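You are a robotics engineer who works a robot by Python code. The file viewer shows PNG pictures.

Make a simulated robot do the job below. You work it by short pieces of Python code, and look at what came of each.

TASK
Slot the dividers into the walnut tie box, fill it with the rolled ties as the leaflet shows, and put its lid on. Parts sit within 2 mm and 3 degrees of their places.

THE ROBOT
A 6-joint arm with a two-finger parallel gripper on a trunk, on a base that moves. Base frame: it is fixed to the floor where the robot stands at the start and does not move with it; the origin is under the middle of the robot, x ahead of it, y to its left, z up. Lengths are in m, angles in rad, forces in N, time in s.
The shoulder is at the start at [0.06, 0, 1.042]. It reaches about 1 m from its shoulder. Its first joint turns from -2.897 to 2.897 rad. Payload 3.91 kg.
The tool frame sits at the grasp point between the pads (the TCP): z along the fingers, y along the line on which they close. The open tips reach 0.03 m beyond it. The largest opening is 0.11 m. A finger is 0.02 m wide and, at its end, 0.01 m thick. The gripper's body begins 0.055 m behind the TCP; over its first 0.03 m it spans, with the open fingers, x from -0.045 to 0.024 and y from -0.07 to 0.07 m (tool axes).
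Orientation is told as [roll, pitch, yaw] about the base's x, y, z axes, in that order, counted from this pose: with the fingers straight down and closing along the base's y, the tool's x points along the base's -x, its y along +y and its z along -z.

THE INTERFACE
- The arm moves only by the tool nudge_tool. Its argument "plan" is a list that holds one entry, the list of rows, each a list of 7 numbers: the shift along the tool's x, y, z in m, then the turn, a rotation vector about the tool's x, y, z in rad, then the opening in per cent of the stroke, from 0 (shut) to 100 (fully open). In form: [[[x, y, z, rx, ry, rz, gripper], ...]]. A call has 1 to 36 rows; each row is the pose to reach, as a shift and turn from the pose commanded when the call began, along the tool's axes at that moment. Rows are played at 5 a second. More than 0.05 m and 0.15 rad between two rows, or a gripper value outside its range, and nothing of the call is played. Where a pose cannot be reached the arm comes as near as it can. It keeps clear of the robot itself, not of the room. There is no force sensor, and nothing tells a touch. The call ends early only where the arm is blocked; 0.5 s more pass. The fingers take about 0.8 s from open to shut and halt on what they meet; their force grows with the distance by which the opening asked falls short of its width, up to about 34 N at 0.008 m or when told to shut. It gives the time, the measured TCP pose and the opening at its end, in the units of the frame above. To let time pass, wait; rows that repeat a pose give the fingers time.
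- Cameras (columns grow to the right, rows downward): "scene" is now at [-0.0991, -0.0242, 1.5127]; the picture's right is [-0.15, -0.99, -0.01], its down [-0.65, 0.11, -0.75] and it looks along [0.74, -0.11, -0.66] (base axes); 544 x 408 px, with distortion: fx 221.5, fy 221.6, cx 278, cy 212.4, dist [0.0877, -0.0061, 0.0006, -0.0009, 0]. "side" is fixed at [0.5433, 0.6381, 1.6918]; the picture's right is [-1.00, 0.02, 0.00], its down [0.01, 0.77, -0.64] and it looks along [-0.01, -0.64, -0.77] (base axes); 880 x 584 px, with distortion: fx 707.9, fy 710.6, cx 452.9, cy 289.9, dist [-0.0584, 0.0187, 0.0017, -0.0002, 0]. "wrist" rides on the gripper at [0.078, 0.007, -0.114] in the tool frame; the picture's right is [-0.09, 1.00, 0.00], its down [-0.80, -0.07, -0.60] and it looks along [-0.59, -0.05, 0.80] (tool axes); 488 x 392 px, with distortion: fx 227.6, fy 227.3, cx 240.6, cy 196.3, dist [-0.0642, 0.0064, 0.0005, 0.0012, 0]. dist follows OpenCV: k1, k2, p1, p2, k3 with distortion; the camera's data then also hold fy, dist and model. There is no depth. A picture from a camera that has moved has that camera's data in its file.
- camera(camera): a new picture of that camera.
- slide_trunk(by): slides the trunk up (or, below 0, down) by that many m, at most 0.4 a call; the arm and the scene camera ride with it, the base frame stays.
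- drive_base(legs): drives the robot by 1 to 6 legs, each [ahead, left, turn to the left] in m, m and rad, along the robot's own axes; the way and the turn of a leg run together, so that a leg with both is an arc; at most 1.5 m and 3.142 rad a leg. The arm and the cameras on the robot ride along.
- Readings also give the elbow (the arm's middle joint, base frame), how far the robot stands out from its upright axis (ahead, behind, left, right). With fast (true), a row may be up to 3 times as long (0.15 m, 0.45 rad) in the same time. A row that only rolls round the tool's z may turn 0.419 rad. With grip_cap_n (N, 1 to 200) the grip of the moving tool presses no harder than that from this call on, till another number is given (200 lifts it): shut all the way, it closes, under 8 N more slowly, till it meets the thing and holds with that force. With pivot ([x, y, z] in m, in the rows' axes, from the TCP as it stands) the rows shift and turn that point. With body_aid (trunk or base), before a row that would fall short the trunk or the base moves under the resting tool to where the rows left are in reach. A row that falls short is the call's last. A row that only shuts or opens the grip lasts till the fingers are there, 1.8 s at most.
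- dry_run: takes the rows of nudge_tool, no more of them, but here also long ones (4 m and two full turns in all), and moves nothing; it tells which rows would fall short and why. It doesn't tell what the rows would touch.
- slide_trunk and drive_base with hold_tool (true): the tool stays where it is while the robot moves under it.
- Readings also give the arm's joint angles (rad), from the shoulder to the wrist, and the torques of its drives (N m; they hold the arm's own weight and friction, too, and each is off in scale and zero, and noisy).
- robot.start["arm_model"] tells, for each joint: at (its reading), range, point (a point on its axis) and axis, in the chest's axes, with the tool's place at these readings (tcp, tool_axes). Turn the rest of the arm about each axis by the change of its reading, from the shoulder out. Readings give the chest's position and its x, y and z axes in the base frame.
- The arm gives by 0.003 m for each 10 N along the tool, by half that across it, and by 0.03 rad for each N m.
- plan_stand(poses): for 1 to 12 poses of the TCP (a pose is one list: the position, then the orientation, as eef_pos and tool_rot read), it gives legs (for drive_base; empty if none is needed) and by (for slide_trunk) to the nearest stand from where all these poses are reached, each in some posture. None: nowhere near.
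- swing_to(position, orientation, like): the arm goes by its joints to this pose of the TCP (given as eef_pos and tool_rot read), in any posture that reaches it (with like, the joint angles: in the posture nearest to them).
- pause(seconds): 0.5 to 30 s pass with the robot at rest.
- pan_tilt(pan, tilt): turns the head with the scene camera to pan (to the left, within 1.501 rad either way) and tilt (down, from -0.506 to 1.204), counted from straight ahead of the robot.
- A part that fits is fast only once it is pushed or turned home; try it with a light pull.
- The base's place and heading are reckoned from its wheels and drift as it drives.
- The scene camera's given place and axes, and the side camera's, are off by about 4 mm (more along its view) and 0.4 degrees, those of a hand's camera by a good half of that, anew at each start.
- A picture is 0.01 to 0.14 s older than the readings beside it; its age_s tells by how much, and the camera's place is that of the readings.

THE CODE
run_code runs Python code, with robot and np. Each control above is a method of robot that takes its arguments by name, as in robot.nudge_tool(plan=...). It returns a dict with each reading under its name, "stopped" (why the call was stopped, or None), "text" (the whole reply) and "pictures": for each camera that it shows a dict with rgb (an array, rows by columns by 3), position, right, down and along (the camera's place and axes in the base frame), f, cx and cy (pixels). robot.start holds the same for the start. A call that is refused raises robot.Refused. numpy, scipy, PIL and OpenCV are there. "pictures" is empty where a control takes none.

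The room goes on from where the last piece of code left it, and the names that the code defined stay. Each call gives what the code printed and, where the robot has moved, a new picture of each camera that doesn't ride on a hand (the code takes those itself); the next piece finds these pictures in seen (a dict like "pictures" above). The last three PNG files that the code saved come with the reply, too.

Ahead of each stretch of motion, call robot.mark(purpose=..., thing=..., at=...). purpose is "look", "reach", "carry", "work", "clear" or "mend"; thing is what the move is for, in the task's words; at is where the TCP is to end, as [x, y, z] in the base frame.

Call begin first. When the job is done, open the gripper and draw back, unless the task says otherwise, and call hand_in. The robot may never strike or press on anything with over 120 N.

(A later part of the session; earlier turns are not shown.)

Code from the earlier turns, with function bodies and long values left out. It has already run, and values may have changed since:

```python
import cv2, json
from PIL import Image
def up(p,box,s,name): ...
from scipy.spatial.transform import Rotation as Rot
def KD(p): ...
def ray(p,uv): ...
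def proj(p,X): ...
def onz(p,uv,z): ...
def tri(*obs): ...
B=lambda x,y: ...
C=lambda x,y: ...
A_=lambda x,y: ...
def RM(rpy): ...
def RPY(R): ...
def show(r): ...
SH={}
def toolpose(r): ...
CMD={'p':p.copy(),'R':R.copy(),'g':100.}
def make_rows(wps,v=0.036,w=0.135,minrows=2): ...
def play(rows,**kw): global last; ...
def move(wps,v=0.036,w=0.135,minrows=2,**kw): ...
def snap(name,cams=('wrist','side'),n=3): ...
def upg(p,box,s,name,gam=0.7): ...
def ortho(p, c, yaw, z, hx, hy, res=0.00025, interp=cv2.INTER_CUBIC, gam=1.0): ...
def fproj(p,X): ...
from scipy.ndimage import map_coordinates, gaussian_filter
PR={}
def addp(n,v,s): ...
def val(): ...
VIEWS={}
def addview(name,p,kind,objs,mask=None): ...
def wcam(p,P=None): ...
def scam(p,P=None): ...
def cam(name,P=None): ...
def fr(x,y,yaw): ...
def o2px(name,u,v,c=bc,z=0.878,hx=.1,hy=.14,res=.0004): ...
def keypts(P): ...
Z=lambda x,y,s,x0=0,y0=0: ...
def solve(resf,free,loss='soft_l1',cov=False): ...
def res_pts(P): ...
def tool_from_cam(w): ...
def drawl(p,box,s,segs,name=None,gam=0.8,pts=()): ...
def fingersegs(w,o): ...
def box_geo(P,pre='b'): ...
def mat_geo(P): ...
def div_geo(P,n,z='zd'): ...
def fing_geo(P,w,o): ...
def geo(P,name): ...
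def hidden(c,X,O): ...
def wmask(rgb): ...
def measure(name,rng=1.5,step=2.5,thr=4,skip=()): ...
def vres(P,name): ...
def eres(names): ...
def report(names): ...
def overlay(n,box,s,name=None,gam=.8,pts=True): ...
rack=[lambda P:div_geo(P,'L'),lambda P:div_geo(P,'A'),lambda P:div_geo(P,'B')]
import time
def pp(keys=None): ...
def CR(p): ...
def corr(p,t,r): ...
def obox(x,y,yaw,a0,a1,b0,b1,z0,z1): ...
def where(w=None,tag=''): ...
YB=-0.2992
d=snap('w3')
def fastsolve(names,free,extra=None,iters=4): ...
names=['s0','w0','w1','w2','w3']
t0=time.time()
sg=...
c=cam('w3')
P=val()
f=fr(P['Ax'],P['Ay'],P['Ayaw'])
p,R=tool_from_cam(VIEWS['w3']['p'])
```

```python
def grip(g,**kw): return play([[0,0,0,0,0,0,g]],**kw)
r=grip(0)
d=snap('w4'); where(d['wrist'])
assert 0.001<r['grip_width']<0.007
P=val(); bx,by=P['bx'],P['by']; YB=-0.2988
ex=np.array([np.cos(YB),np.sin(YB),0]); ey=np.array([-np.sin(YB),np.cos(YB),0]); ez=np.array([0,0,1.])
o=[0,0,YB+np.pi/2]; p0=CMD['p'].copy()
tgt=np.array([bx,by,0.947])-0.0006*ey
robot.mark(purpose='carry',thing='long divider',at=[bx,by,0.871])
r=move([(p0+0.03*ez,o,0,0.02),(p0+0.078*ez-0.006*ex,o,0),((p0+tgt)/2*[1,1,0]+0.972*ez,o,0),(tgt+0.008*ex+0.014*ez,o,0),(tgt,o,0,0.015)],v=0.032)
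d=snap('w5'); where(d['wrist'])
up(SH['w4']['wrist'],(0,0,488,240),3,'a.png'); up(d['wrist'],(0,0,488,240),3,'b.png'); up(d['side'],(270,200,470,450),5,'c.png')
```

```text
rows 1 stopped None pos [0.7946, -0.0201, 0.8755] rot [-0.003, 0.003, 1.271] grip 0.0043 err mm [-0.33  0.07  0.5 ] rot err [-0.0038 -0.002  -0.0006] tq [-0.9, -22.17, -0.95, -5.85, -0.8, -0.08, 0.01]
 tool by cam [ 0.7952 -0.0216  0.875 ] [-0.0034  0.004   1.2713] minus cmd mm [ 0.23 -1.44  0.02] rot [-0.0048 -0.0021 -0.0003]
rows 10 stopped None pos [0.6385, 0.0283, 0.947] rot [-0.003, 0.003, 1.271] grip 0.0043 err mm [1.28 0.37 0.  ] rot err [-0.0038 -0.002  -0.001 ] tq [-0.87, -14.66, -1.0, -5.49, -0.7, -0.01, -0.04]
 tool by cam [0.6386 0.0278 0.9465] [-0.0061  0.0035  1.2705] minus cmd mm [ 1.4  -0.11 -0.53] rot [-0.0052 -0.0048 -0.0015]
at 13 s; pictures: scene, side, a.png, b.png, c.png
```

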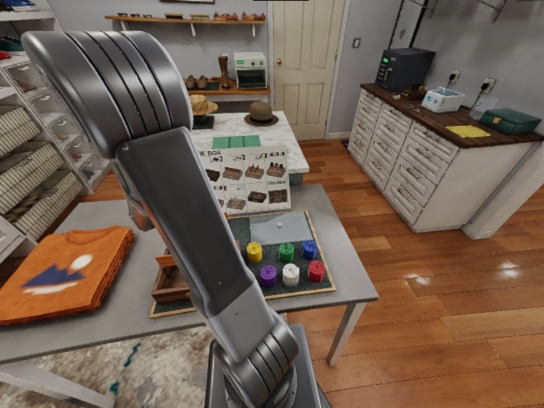

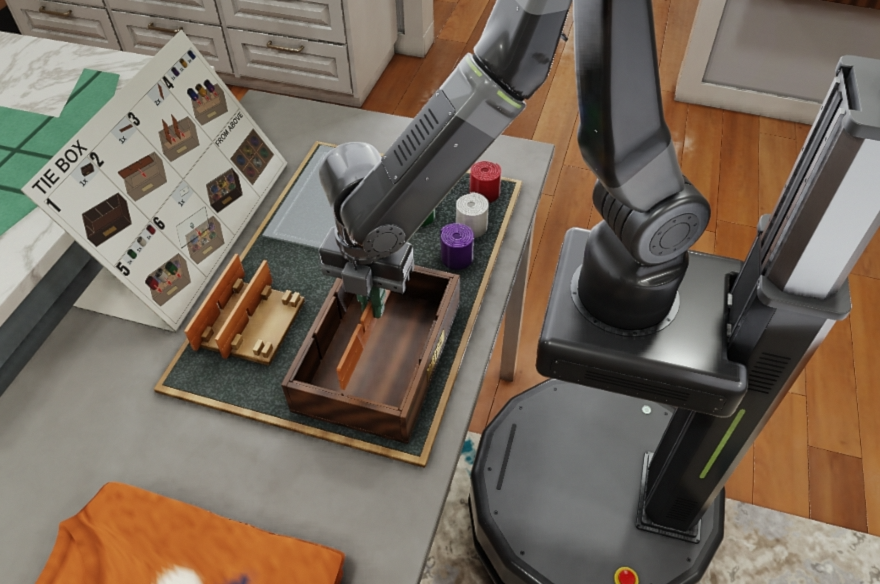

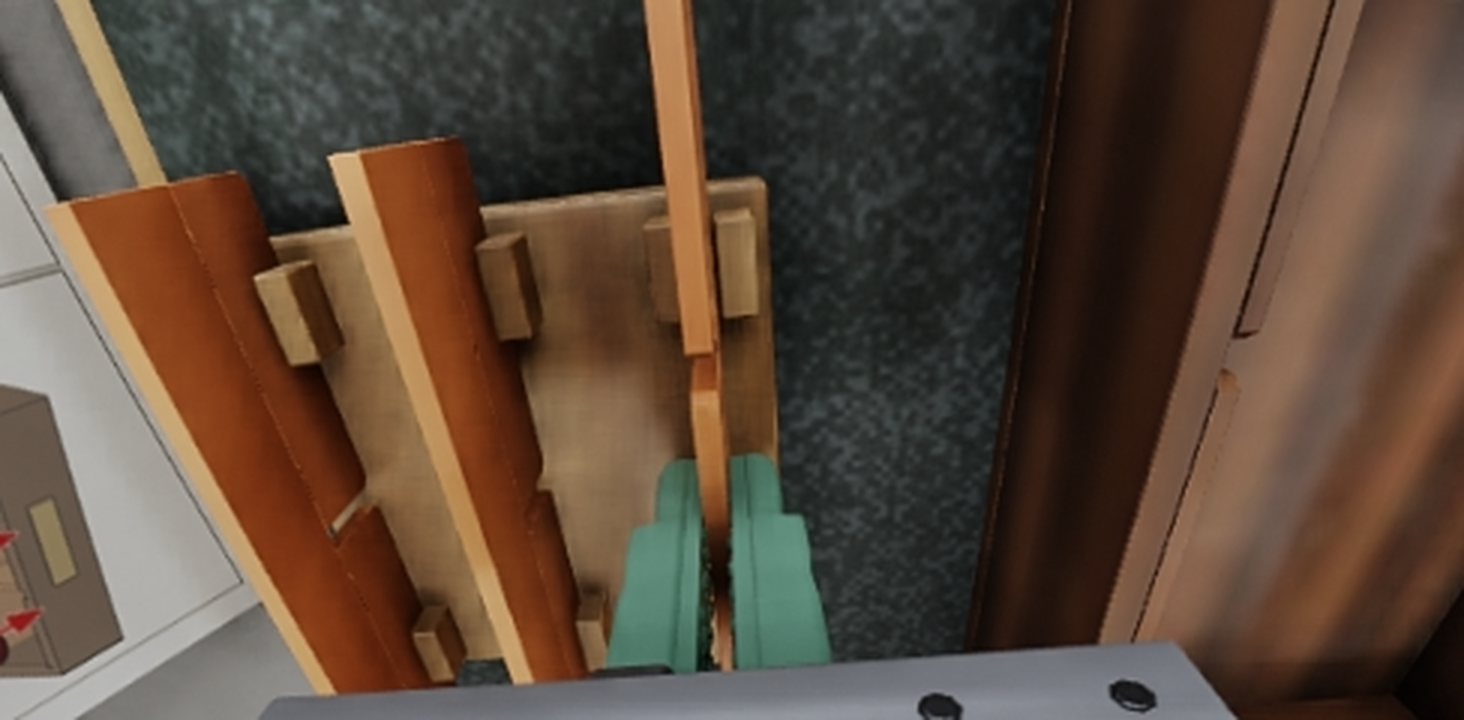

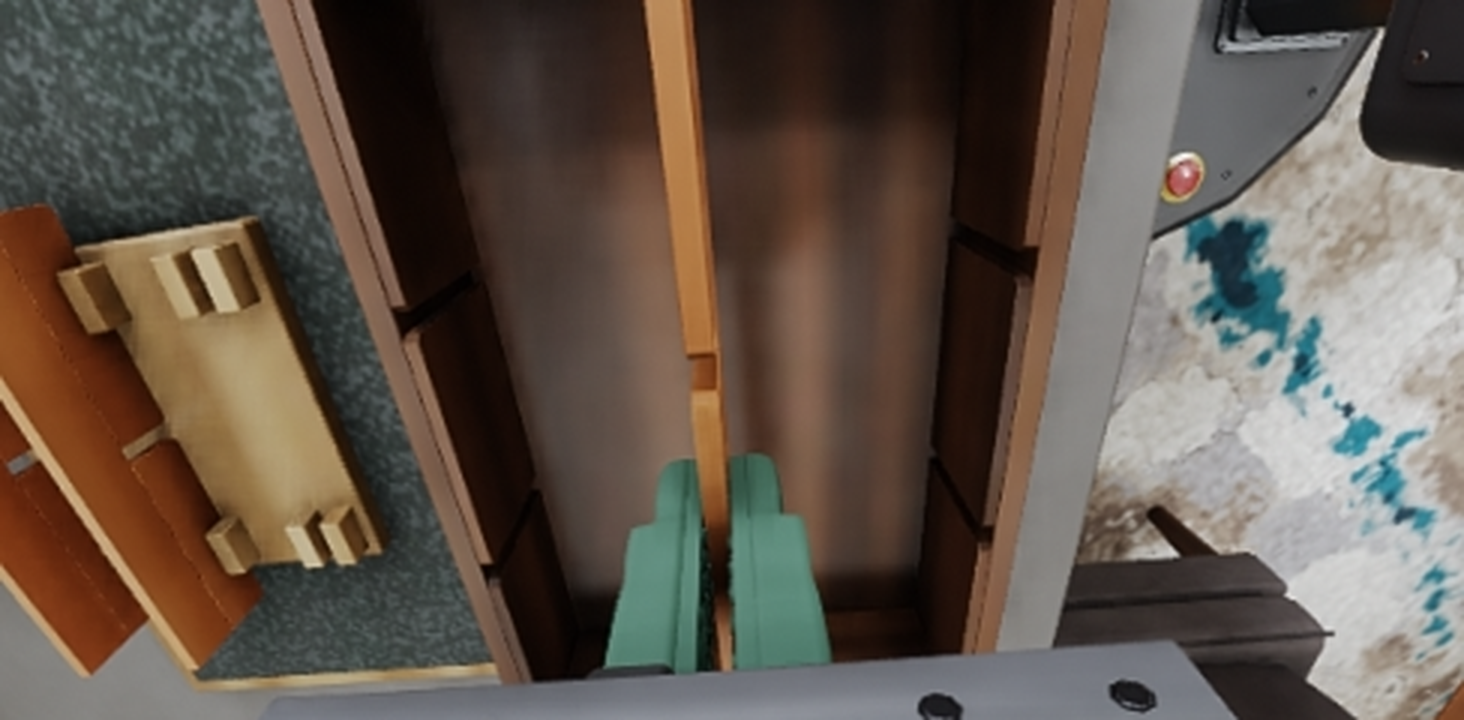

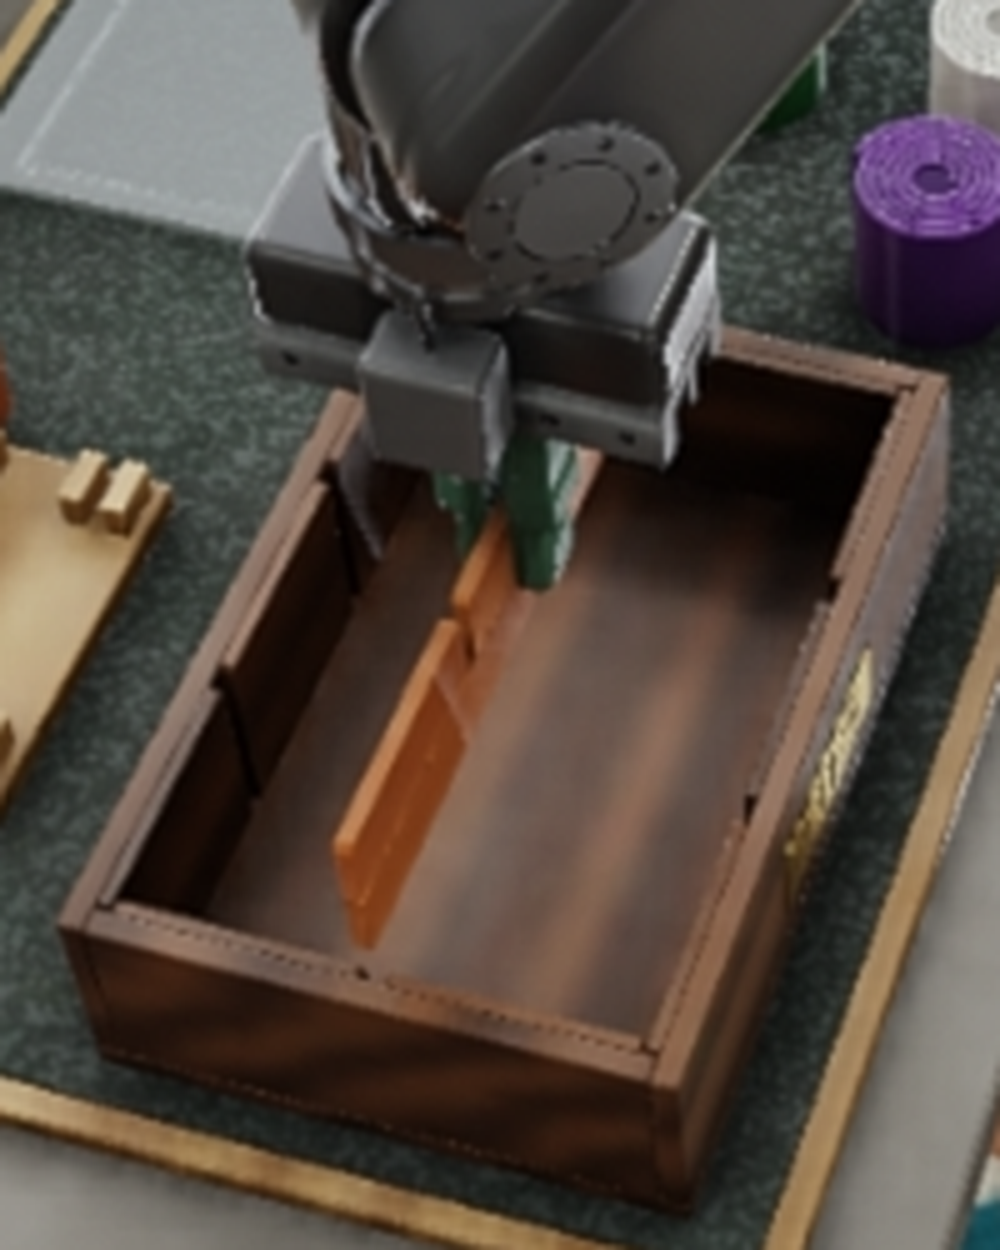

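```python
def groove_geo(P,pre='b'):
    f=fr(P[pre+'x'],P[pre+'y'],P[pre+'yaw']); t=P['tw']+P['tl']; iw,il=P['hw']-t,P['hl']-t; E={}; z0,z1=P['zf']+.004,P['zt']-.008
    for s in (1,-1):
        for e in (1,-1):
            for g in (1,-1): E[f'g{s}{g}{e}']=(f(s*iw,g*P['gy']+e*P['gw']/2,z0),f(s*iw,g*P['gy']+e*P['gw']/2,z1))
            E[f'ge{s}{e}']=(f(e*P['gw']/2,s*il,z0),f(e*P['gw']/2,s*il,z1))
    return E,[]
def vfree(n): return [f'{n}{a}{i}' for a in 'tr' for i in range(3)]
def neww(n,objs,skip=(),st=0.0006,sr=0.0012):
    w=SH[n]['wrist']; addview(n,w,'w',objs,wmask(w['rgb'])); VIEWS[n]['skip']=skip
    for i in range(3): PR[f'{n}t{i}'][2]=st; PR[f'{n}r{i}'][2]=sr
def tool_fit(n):
    c=cam(n); c0=wcam(VIEWS[n]['p']); p,R=tool_from_cam(VIEWS[n]['p'])
    dR=CR(c)@CR(c0).T; return c['position']+dR@(p-c0['position']),dR@R
def inbox(X,pre='b'):
    P=val(); c,s=np.cos(P[pre+'yaw']),np.sin(P[pre+'yaw']); d=np.array(X)-[P[pre+'x'],P[pre+'y'],0]
    return np.array([c*d[0]+s*d[1],-s*d[0]+c*d[1],d[2]])
PR['gw'][0]=PR['gw'][1]=0.006
neww('w4',[box_geo,groove_geo]+rack[1:],skip=('f',)); neww('w5',[box_geo,groove_geo,mat_geo]+rack[1:],skip=('fL','fR','iL','oL','ge'))
for n in ('s0','w0','w1','w2'): VIEWS[n]['objs']=VIEWS[n]['objs']+[groove_geo]
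names=['s0','w0','w1','w2','w3','w4','w5']
for n in ('w4','w5'):
    measure(n,2.5,thr=2); fastsolve([n],vfree(n))
for n in names: measure(n,1.2,thr=2)
sg=fastsolve(names,PR.keys(),lambda P:res_pts(P)*.6,iters=3)
report(['w4','w5']); pp()
overlay('w5',(0,0,400,240),3.6,'a.png')
```

```text
w4 rms 0.19 Ae-1:-0.03(2) At-10:-0.12(46) At10:0.06(46) Be-1:0.02(1) Bt-10:-0.04(46) Bt10:0.06(32) iB0:0.21(39) iB1:-0.09(27) iL0:-0.07(9) oB:0.00(29) oL:0.04(9)
w5 rms 0.25 Ae1:-0.17(2) At-10:0.06(48) At10:-0.11(45) Be1:0.09(1) Bt-10:0.05(20) Bt10:-0.08(17) fB:0.51(8) fF:1.30(8) g-1-1-1:0.05(8) g-1-11:-0.03(8) g-11-1:-0.05(10) g-111:-0.02(10) g1-1-1:0.01(9) g1-11:-0.14(5) g11-1:0.18(10) g111:0.06(10) iB0:-0.07(40) iB1:-0.03(28) iB2:0.03(9) iF0:0.02(32) iF1:-0.08(30) iF2:-0.25(10) miL:0.23(28) moB:0.10(5) oB:0.12(51) oF:0.05(48)
wt0=-0.0002(0.2) wr0=0.0005(0.7) st0=0.0048(1.2) sr0=0.0004(1.1) wt1=0.0002(0.5) wr1=0.0057(0.8) st1=0.0016(1.2) sr1=0.0007(1.1) wt2=-0.0009(0.7) wr2=0.0019(0.9) st2=-0.0022(1.2) sr2=-0.0056(1.0) bx=0.6375(0.2) by=0.0285(0.2) byaw=-0.2990(1.0) zt=0.8835(0.8) hw=0.0882(0.1) hl=0.1277(0.2) tw=0.0079(0.3) tl=0.0038(0.3) zf=0.8131(0.8) gy=0.0394(0.1) gw=0.0058(0.1) mx=0.6794(0.3) my=-0.1416(0.5) myaw=-0.2977(1.1) zm=0.8099(0.8) mhw=0.2089(0.3) mhl=0.2995(0.5) mb=0.0085(0.1) Lx=0.7952(0.1) Ly=-0.0201(0.3) Lyaw=-0.2985(1.2) zd=0.8737(0.8) Lh=0.1178(0.3) dt=0.0050(0.0) dh=0.0520(10.0) nw=0.0080(3.0) Ax=0.8430(0.1) Ay=-0.0346(0.3) Ayaw=-0.2979(1.6) Sh=0.0794(0.2) Bx=0.8908(0.2) By=-0.0493(0.3) Byaw=-0.2984(1.7) w0t0=-0.0002(0.2) w0r0=0.0006(0.8) w0t1=-0.0002(0.3) w0r1=0.0001(0.7) w0t2=0.0001(0.4) w0r2=0.0005(0.7) w1t0=-0.0001(0.2) w1r0=-0.0005(0.7) w1t1=0.0005(0.3) w1r1=0.0004(0.7) w1t2=-0.0002(0.3) w1r2=0.0001(0.6) w2t0=-0.0001(0.2) w2r0=0.0003(0.8) w2t1=-0.0001(0.3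) w2r1=-0.0006(0.6) w2t2=-0.0006(0.3) w2r2=-0.0007(0.6) fe=0.0010(0.1) fx=0.0098(0.4) fz=0.0295(0.5) zmat=0.8060(10.0) w3t0=-0.0001(0.2) w3r0=-0.0004(0.8) w3t1=-0.0000(0.3) w3r1=0.0001(0.7) w3t2=0.0003(0.3) w3r2=-0.0000(0.7) w4t0=-0.0001(0.3) w4r0=-0.0003(0.9) w4t1=-0.0000(0.3) w4r1=-0.0001(0.9) w4t2=0.0003(0.3) w4r2=-0.0001(0.7) w5t0=0.0008(0.3) w5r0=0.0003(0.9) w5t1=-0.0003(0.3) w5r1=0.0005(0.7) w5t2=0.0002(0.3) w5r2=0.0004(0.7)
at 13 s; pictures: a.png
```

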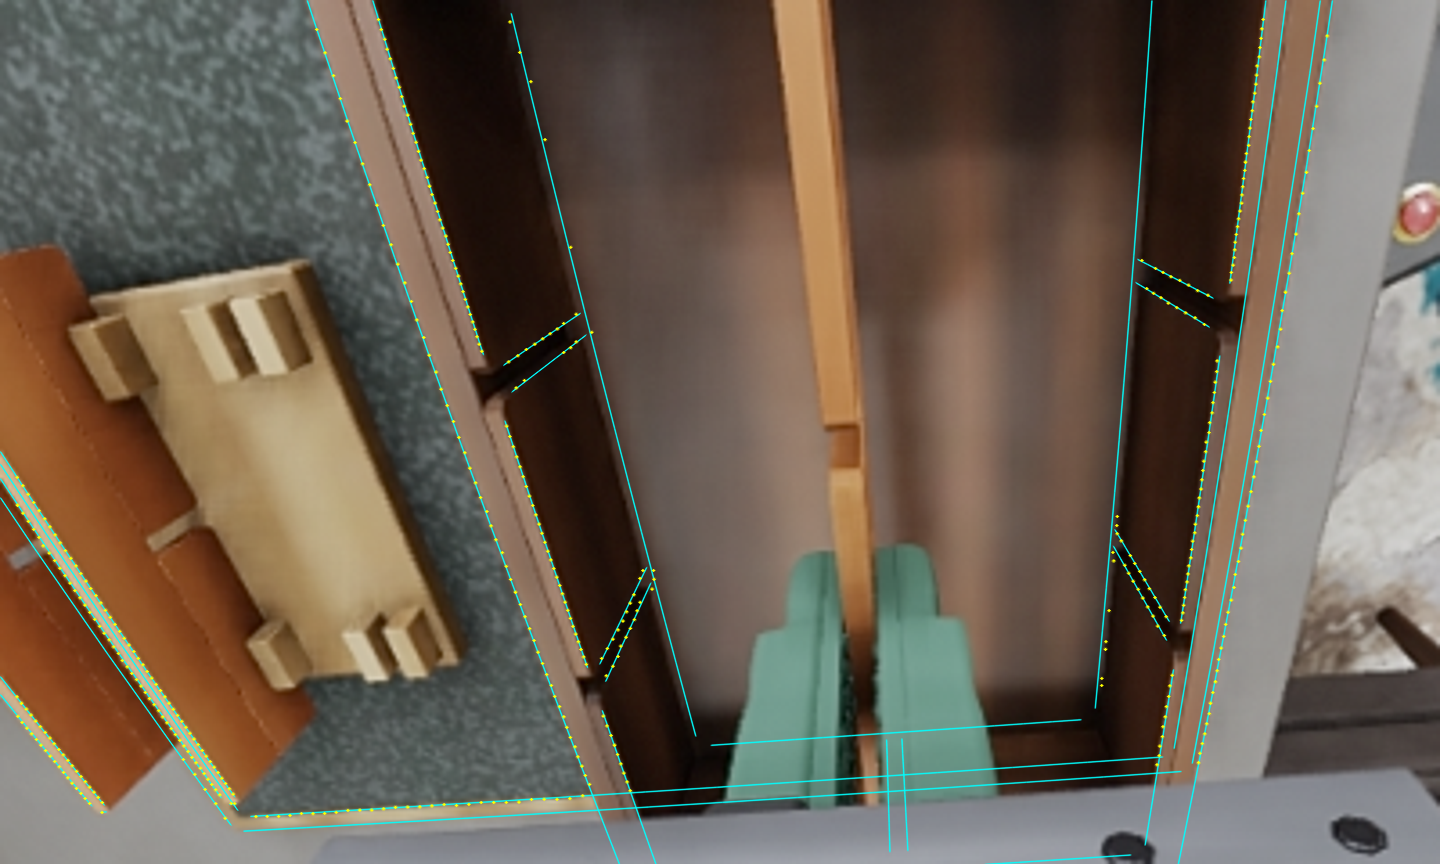

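```python
DH=0.056
def held_from(nview,n):
    P=val(); p,R=tool_fit(nview); c=np.array([P[n+'x'],P[n+'y'],P['zd']]); Rd=Rot.from_euler('z',P[n+'yaw']).as_matrix()
    return R.T@(c-p),R.T@Rd
hc,hR=held_from('w4','L'); print(hc,'\n',hR)
def plate_segs(c,Rd,h,dh=DH,t=.0025):
    q=lambda a,b,z:c+Rd@np.array([a,b,z]); S=[]
    for s in (1,-1):
        S+=[(q(s*t,-h,0),q(s*t,h,0)),(q(-t,s*h,0),q(t,s*h,0)),(q(s*t,-h,-dh),q(s*t,h,-dh),(255,0,255))]
        for e in (1,-1): S.append((q(s*t,e*h,0),q(s*t,e*h,-dh)))
    return S
# lateral place and turn of the plate in the hand, from its top face
for n,v,s in (('Hy',0,.001),('Hyaw',0,.005)): addp(n,v,s)
def held_pose(P,nview):
    p,R=TF[nview]; c=p+R@np.array([hc[0],P['Hy'],hc[2]])
    a=hR[:,1].copy(); a[1]=P['Hyaw']*np.sign(a[0]); a/=np.linalg.norm(a); zz=hR[:,2].copy(); zz[1]=0; zz-=a*(zz@a); zz/=np.linalg.norm(zz)
    return c,R@np.stack([np.cross(a,zz),a,zz],1)
def held_geo(P,nview,spans):
    c,Rd=held_pose(P,nview); q=lambda a,b,z:c+Rd@np.array([a,b,z]);E={}
    for s in (1,-1):
        for j,(a,b) in enumerate(spans): E[f'H{s}{j}']=(q(s*P['dt']/2,a,0),q(s*P['dt']/2,b,0))
    return E,[]
TF={k:tool_fit(k) for k in ('w4','w5')}
keep=VIEWS['w5']['objs']; VIEWS['w5']['objs']=[lambda P:held_geo(P,'w5',[(-.088,-.046),(-.033,-.02)])]; mk=VIEWS['w5']['mask']; VIEWS['w5']['mask']=None
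for rng in (1.5,1.0):
    measure('w5',rng,thr=2); print(fastsolve(['w5'],['Hy','Hyaw']))
report(['w5']); pp(['Hy','Hyaw'])
c,Rd=held_pose(val(),'w5')
a=overlay('w5',(200,0,270,200),6)
b=drawl(cam('w5'),(200,0,270,200),6,plate_segs(c,Rd,.118))
VIEWS['w5']['objs']=keep; VIEWS['w5']['mask']=mk; measure('w5',1.2,thr=2)
Image.fromarray(np.hstack([a,b])).save('a.png')
for e in (1,-1): print('end',e,'top',inbox(c+Rd@[0,e*.118,0])*1e3,'bottom',inbox(c+Rd@[0,e*.118,-DH])*1e3)
sv=scam(SH['w5']['side']); E,_=groove_geo(val()); E2,_=box_geo(val())
drawl(sv,(320,300,390,405),11,plate_segs(c,Rd,.118)+[v+((255,255,0),) for k,v in list(E.items())+list(E2.items()) if k in('ge11','ge1-1','iL0','iL1','oL')],'b.png')
```

```text
[-0.0012  0.0005  0.0011] 
 [[-0.001  -1.      0.0037]
 [-1.      0.0009 -0.0036]
 [ 0.0035 -0.0037 -1.    ]]
{'Hy': np.float64(0.00011038389092525926), 'Hyaw': np.float64(0.0018371558234442614)}
{'Hy': np.float64(0.00011050005442221206), 'Hyaw': np.float64(0.0018390887258318558)}
w5 rms 0.29 H-10:-0.15(40) H-11:0.10(8) H10:0.34(40) H11:-0.17(8)
Hy=0.0001(0.0) Hyaw=0.0027(0.0)
end 1 top [  0.7746 118.8009 945.0573] bottom [  1.0749 118.7978 889.0581]
end -1 top [  -0.1443 -117.1973  945.0655] bottom [   0.156  -117.2005  889.0663]
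at 13 s; pictures: a.png, b.png
```

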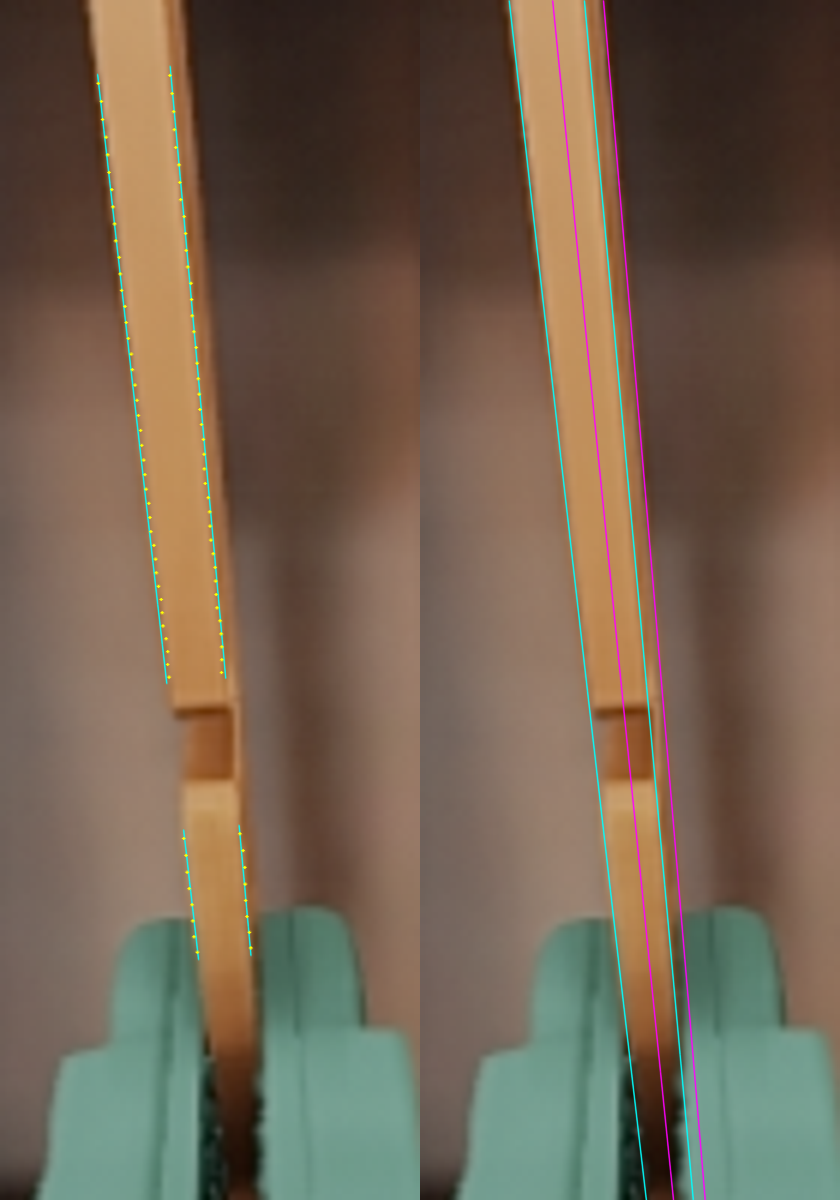

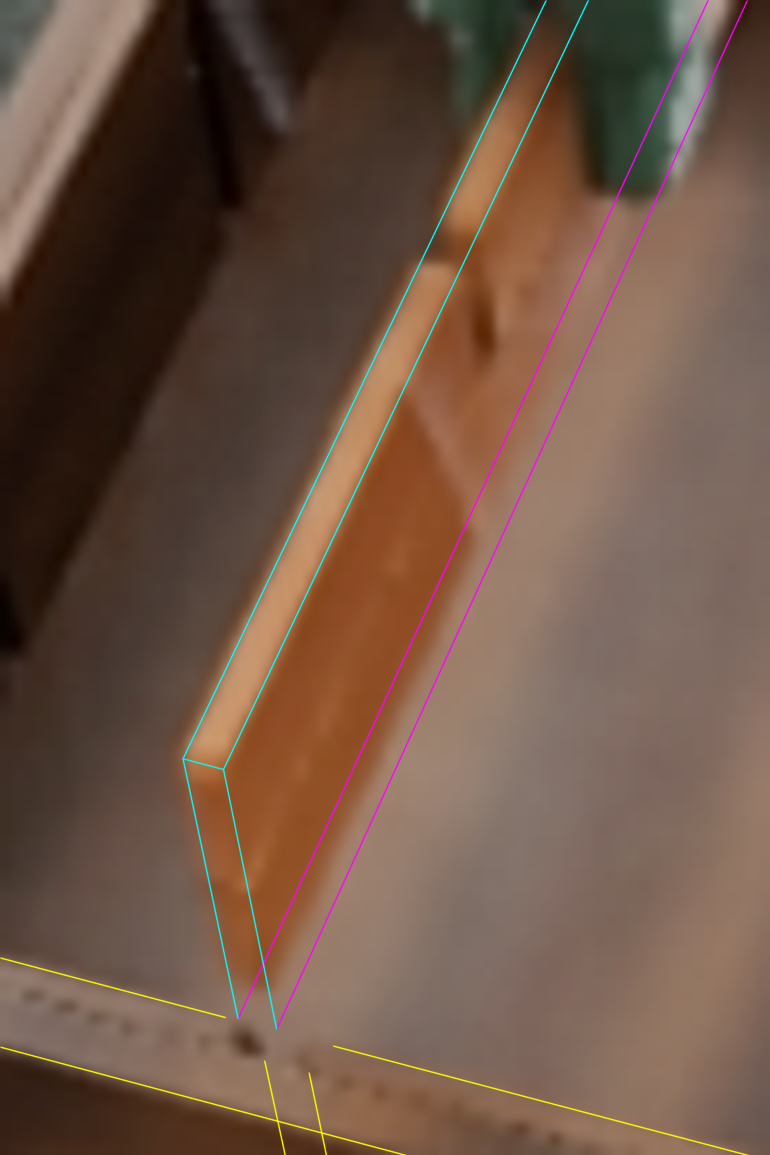

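```python
DH=0.052
o=[0,0,YB+np.pi/2+0.004]
p1=CMD['p']-0.0008*ex-0.0008*ey
r=move([(p1-0.005*ez,o,0,0.005),(p1-0.018*ez,o,0,0.006)])
d=snap('w6'); where(d['wrist'])
neww('w6',[box_geo,groove_geo,mat_geo]+rack[1:],skip=('f','iL','oL','ge'))
for rng in (2.0,1.2): measure('w6',rng,thr=2); fastsolve(['w6'],vfree('w6'))
report(['w6']); print([round(PR[k][0],4) for k in vfree('w6')])
TF['w6']=tool_fit('w6'); c,Rd=held_pose(val(),'w6')
for e in (1,-1): print('end',e,'top',inbox(c+Rd@[0,e*.118,0])*1e3,'bottom',inbox(c+Rd@[0,e*.118,-DH])*1e3)
drawl(cam('w6'),(60,0,400,240),4,plate_segs(c,Rd,.118,DH),'a.png')
sv=scam(d['side']); drawl(sv,(320,300,390,405),11,plate_segs(c,Rd,.118,DH),'b.png')
```

```text
rows 5 stopped None pos [0.6369, 0.0261, 0.9281] rot [-0.004, 0.003, 1.273] grip 0.0043 err mm [ 0.68 -1.31 -0.9 ] rot err [-0.004  -0.0029 -0.003 ] tq [-0.48, -14.45, -1.05, -5.38, -0.64, -0.03, -0.01]
 tool by cam [0.6371 0.0265 0.9287] [-0.0041  0.0033  1.2735] minus cmd mm [ 0.87 -0.91 -0.33] rot [-0.0044 -0.0029 -0.0025]
w6 rms 0.16 Ae1:-0.01(2) At-10:0.09(39) At10:-0.07(36) Be1:0.05(1) Bt-10:0.11(11) Bt10:-0.12(8) g-1-1-1:0.04(10) g-1-11:0.04(9) g-11-1:-0.02(13) g-111:0.13(12) g1-1-1:0.12(11) g1-11:-0.16(6) g11-1:0.20(12) g111:0.02(9) iB0:-0.12(44) iB1:-0.05(30) iB2:-0.01(4) iF0:0.04(35) iF1:0.04(31) iF2:-0.18(5) moB:0.19(1) oB:0.06(47) oF:0.07(43)
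[np.float64(0.0003), np.float64(-0.0001), np.float64(0.0008), np.float64(-0.0006), np.float64(-0.0011), np.float64(0.0011)]
end 1 top [  0.3208 117.5864 927.0666] bottom [  0.5479 117.6379 875.0671]
end -1 top [  -0.2496 -118.4128  926.8303] bottom [  -0.0225 -118.3612  874.8308]
at 14 s; pictures: scene, side, a.png, b.png
```

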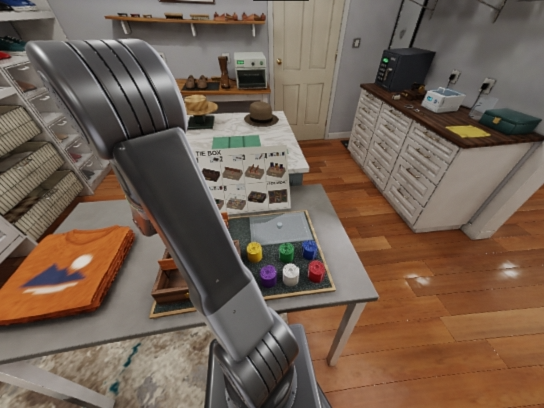

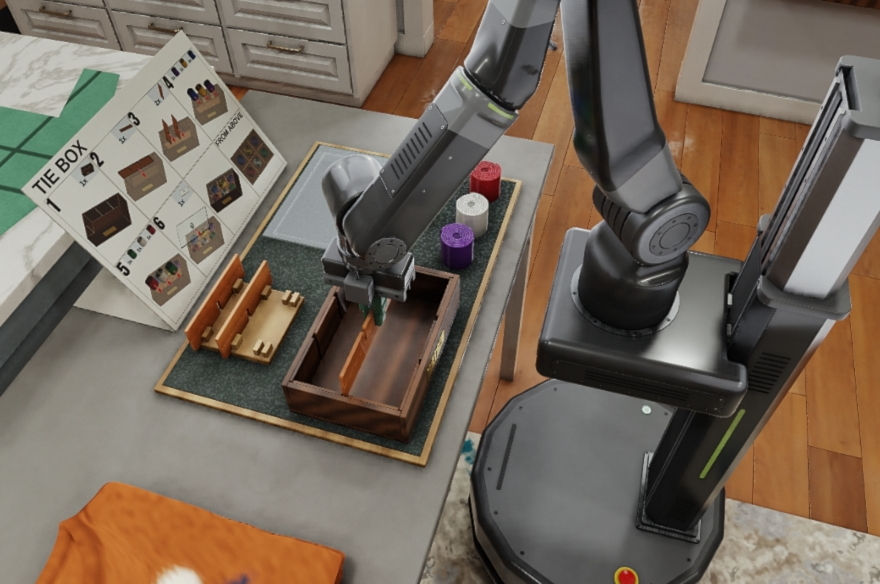

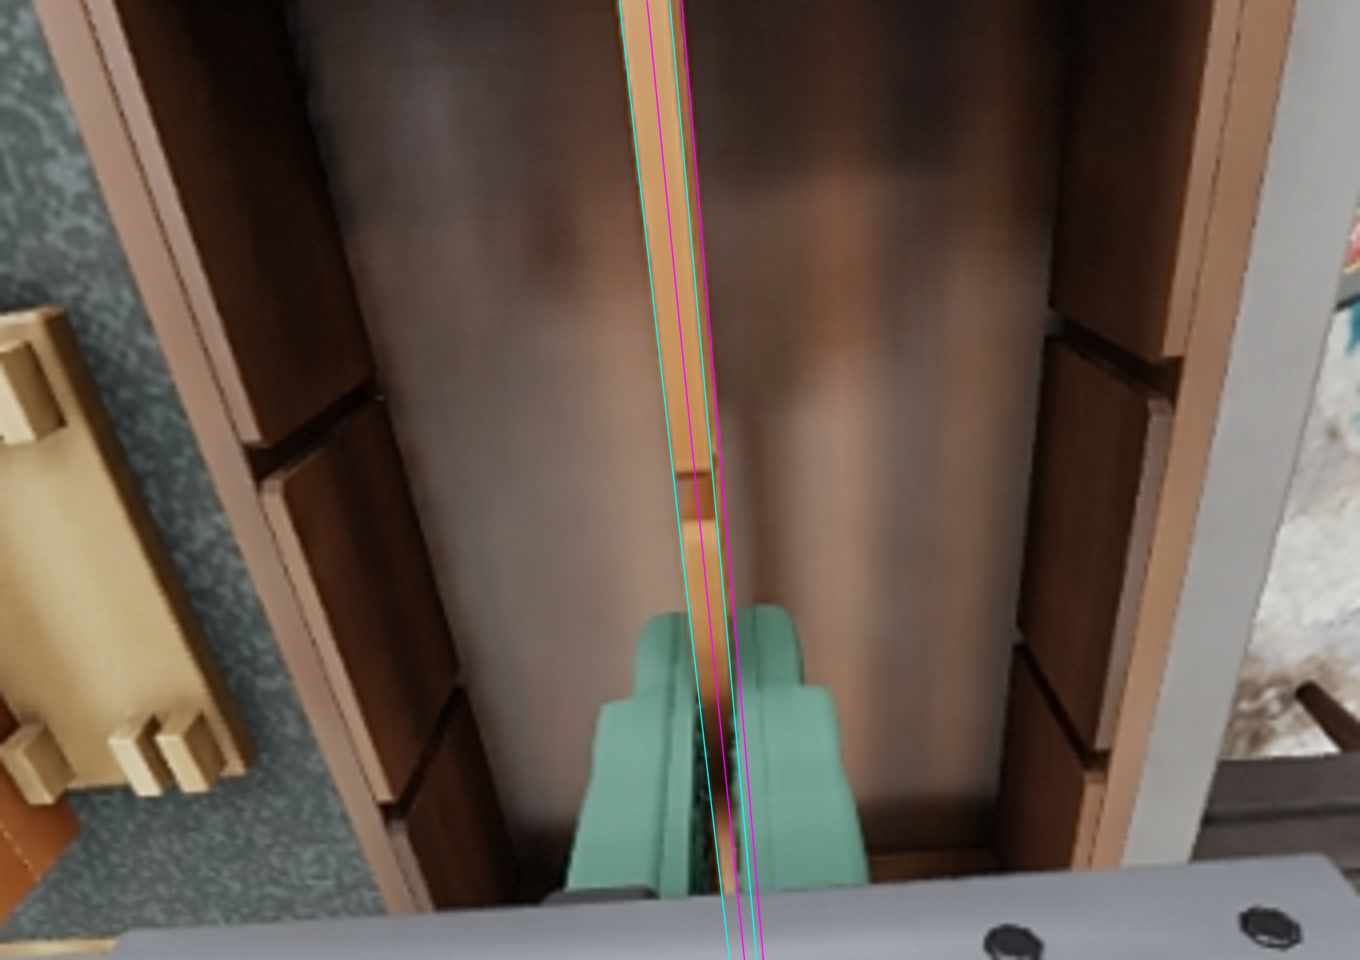

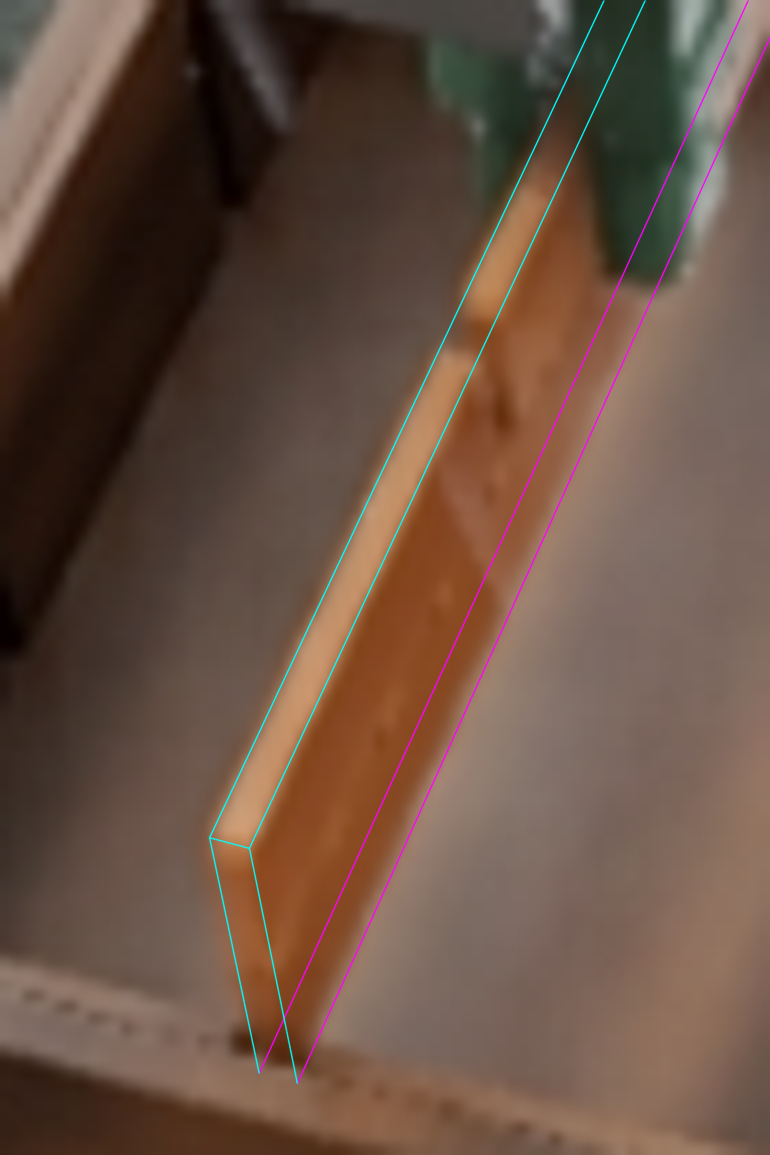

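```python
p1=CMD['p']+0.0003*ey
r=move([([p1[0],p1[1],0.878],o,0,0.014),([p1[0],p1[1],0.866],o,0,0.006)])
d=snap('w7'); where(d['wrist'])
neww('w7',[box_geo,groove_geo],skip=('f','ge'))
for rng in (2.5,1.2): measure('w7',rng,thr=2); fastsolve(['w7'],vfree('w7'))
report(['w7']); print([round(PR[k][0],4) for k in vfree('w7')])
TF['w7']=tool_fit('w7'); c,Rd=held_pose(val(),'w7')
for e in (1,-1): print('end',e,'top',inbox(c+Rd@[0,e*.118,0])*1e3,'bottom',inbox(c+Rd@[0,e*.118,-DH])*1e3)
drawl(cam('w7'),(0,0,488,240),3,plate_segs(c,Rd,.118,DH)+list(groove_geo(val())[0].values()),'a.png')
sv=scam(d['side']); drawl(sv,(270,280,470,450),5,plate_segs(c,Rd,.118,DH)[:2]+[v for k,v in box_geo(val())[0].items() if k[0]=='o'],'b.png')
```

```text
rows 7 stopped None pos [0.6368, 0.0285, 0.8706] rot [-0.008, 0.001, 1.271] grip 0.0043 err mm [0.49 0.81 4.6 ] rot err [-0.0033 -0.0074 -0.005 ] tq [-1.69, -9.69, -0.95, -1.31, 0.11, -0.12, 0.02]
 tool by cam [0.6372 0.0277 0.8711] [-0.0081  0.0039  1.2726] minus cmd mm [ 0.87 -0.02  5.05] rot [-0.0061 -0.0066 -0.0033]
w7 rms 0.21 g-1-1-1:0.02(18) g-1-11:0.03(15) g-11-1:-0.10(13) g-111:0.08(11) g1-1-1:0.12(19) g1-11:-0.03(18) g11-1:0.04(12) g111:-0.13(9) iB0:-0.11(57) iB1:-0.02(26) iF0:0.07(41) iF1:-0.10(27) oB:0.15(28) oF:0.23(28)
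[np.float64(-0.0001), np.float64(-0.0006), np.float64(0.0003), np.float64(-0.0001), np.float64(-0.0006), np.float64(0.0004)]
end 1 top [  0.3165 118.0166 869.384 ] bottom [  0.7495 118.0109 817.3858]
end -1 top [  -0.2562 -117.9827  869.4053] bottom [   0.1768 -117.9884  817.4071]
at 16 s; pictures: scene, side, a.png, b.png
```

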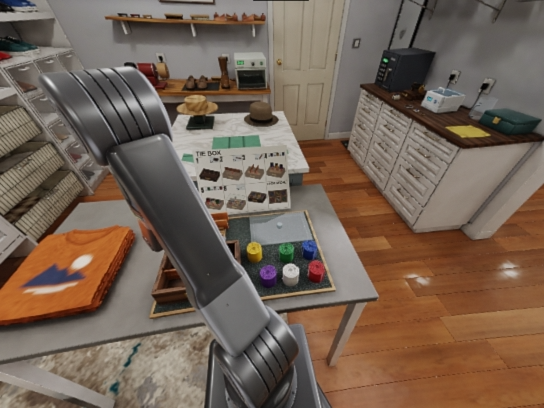

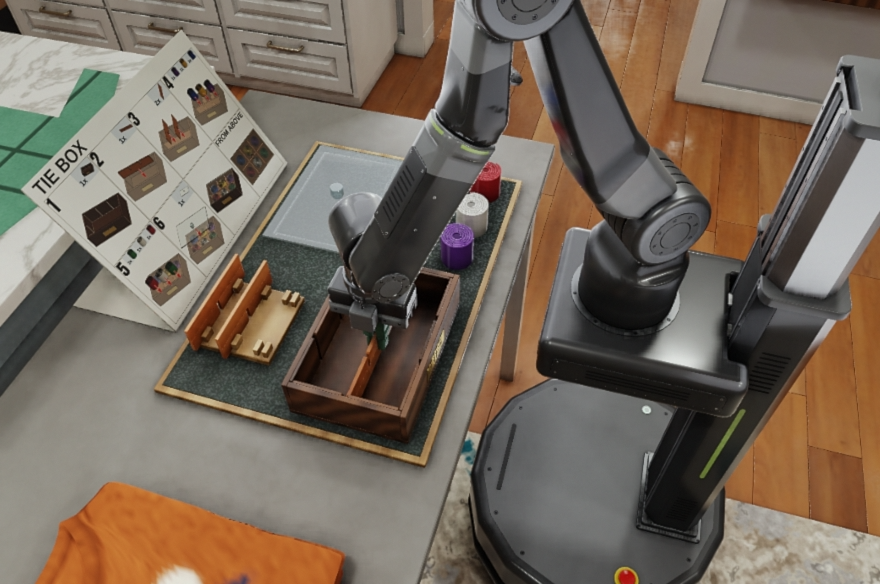

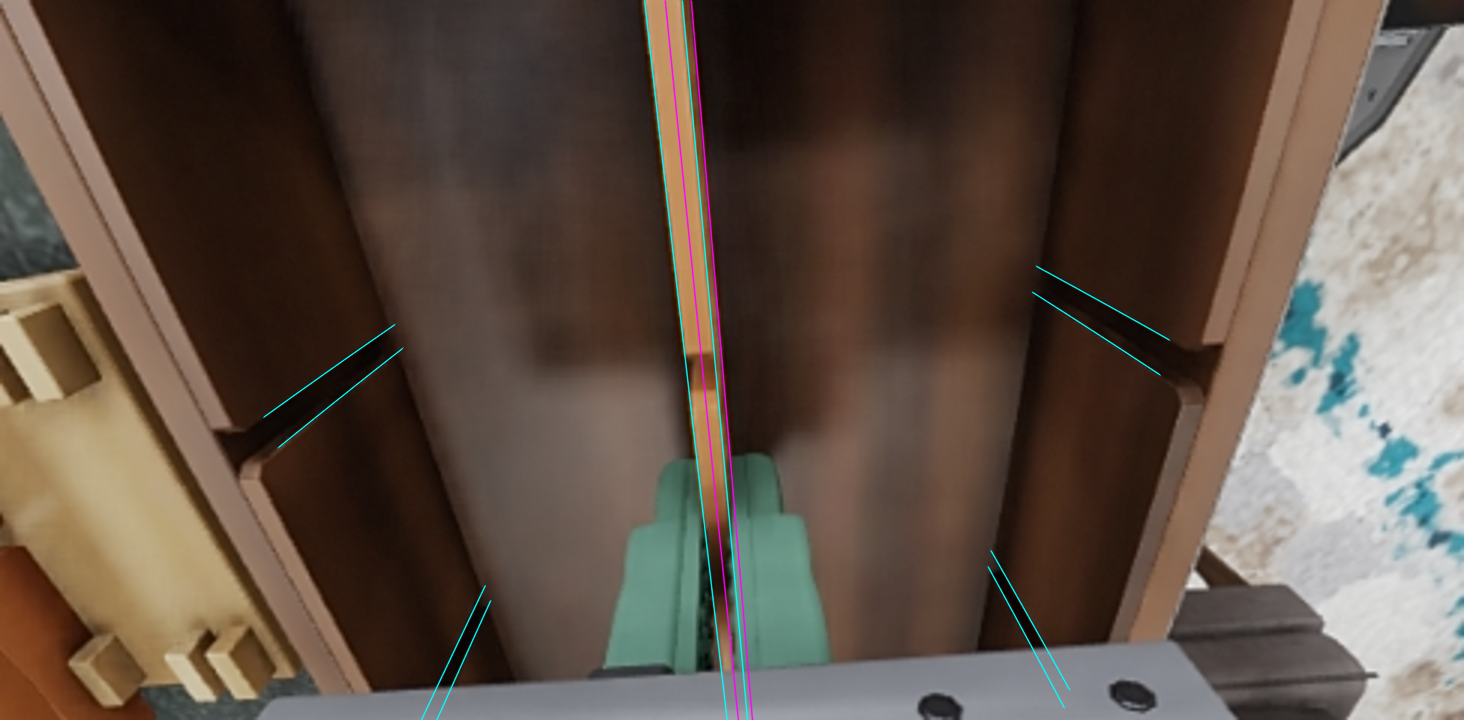

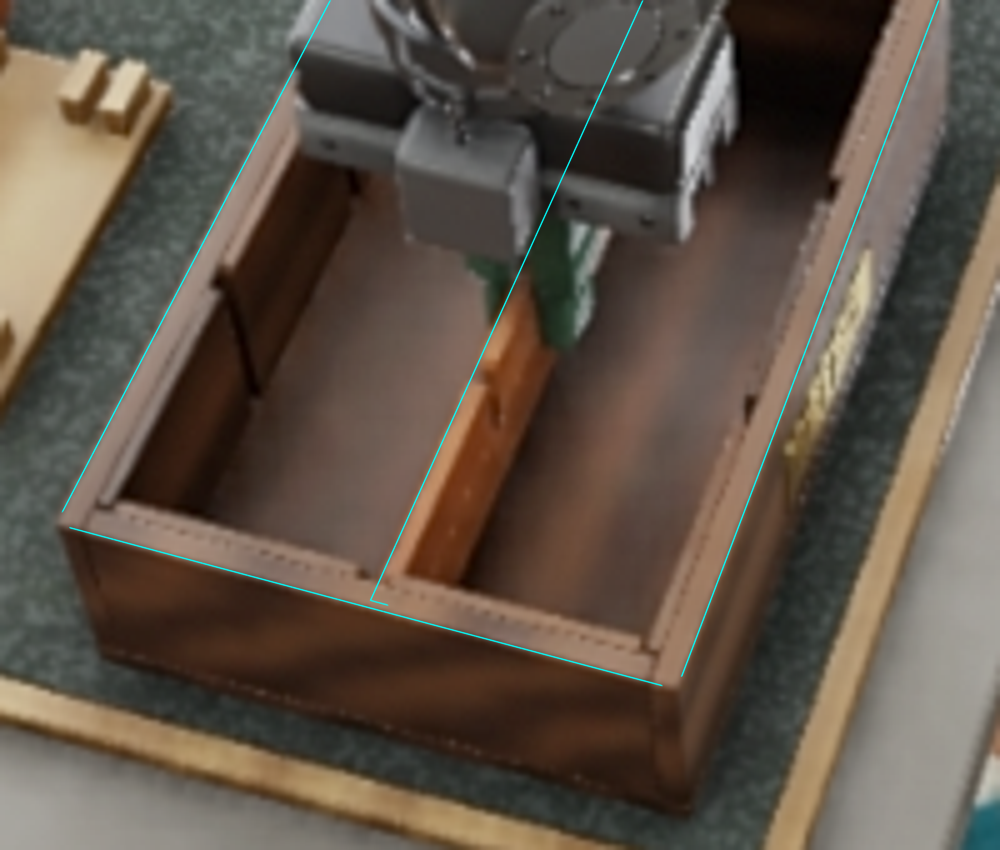

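```python
keep=VIEWS['w7']['skip']; VIEWS['w7']['skip']=('ge','fL','fR'); PR['zf'][0]=0.816
for rng in (2,1.2): measure('w7',rng,thr=1.0); fastsolve(['w7'],['zf'])
report(['w7']); pp(['zf'])
# plate height from the side picture taken while it hung above the box
addp('dhh',0.054,0.005)
addview('s5',SH['w5']['side'],'s',[lambda P:({'bot':(lambda c,Rd:(c+Rd@np.array([-.0025,.06,-P['dhh']]),c+Rd@np.array([-.0025,.11,-P['dhh']])))(*held_pose(P,'w5'))},[])])
for rng in (2,1.2): measure('s5',rng,thr=2); fastsolve(['s5'],['dhh'])
pp(['dhh'])
```

```text
w7 rms 0.26 fB:-0.21(52) fF:-0.17(48) g-1-1-1:0.04(18) g-1-11:0.02(17) g-11-1:-0.09(12) g-111:0.11(10) g1-1-1:0.11(19) g1-11:-0.03(18) g11-1:0.10(12) g111:-0.15(9) iB0:-0.11(57) iB1:-0.02(26) iF0:0.07(41) iF1:-0.10(27) oB:0.15(28) oF:0.23(28)
zf=0.8196(0.8)
dhh=0.0489(0.0)
at 16 s; pictures: none, as the robot has not moved
```

```python
P=val(); f=fr(P['bx'],P['by'],P['byaw']); iw=P['hw']-P['tw']-P['tl']; c=dict(cam('w7')); c['rgb']=np.clip(c['rgb']*3.0,0,255).astype(np.uint8)
sg_=[]
for z,col,(a,b) in ((0.812,(255,0,0),(-.075,-.065)),(0.816,(0,255,0),(-.06,-.05)),(0.820,(0,255,255),(-.03,-.02)),(0.812,(255,0,0),(-.015,-.005)),(0.816,(0,255,0),(0,.01)),(0.820,(0,255,255),(.015,.025))):
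    for s in (1,-1): sg_.append((f(s*iw,a,z),f(s*iw,b,z),col))
a=drawl(c,(90,0,190,220),5.5,sg_,gam=.8); b=drawl(c,(300,0,400,220),5.5,sg_,gam=.8)
Image.fromarray(np.hstack([a,b])).save('a.png')
cc,Rd=held_pose(P,'w5'); sg_=[(cc+Rd@np.array([-.0025,a,-z]),cc+Rd@np.array([-.0025,a+.008,-z]),col) for z,col,a in ((.05,(255,0,0),.065),(.053,(0,255,0),.08),(.056,(0,255,255),.095))]
drawl(cam('s5'),(330,330,380,400),14,sg_,'b.png')
```

```text
at 16 s; pictures: a.png, b.png
```

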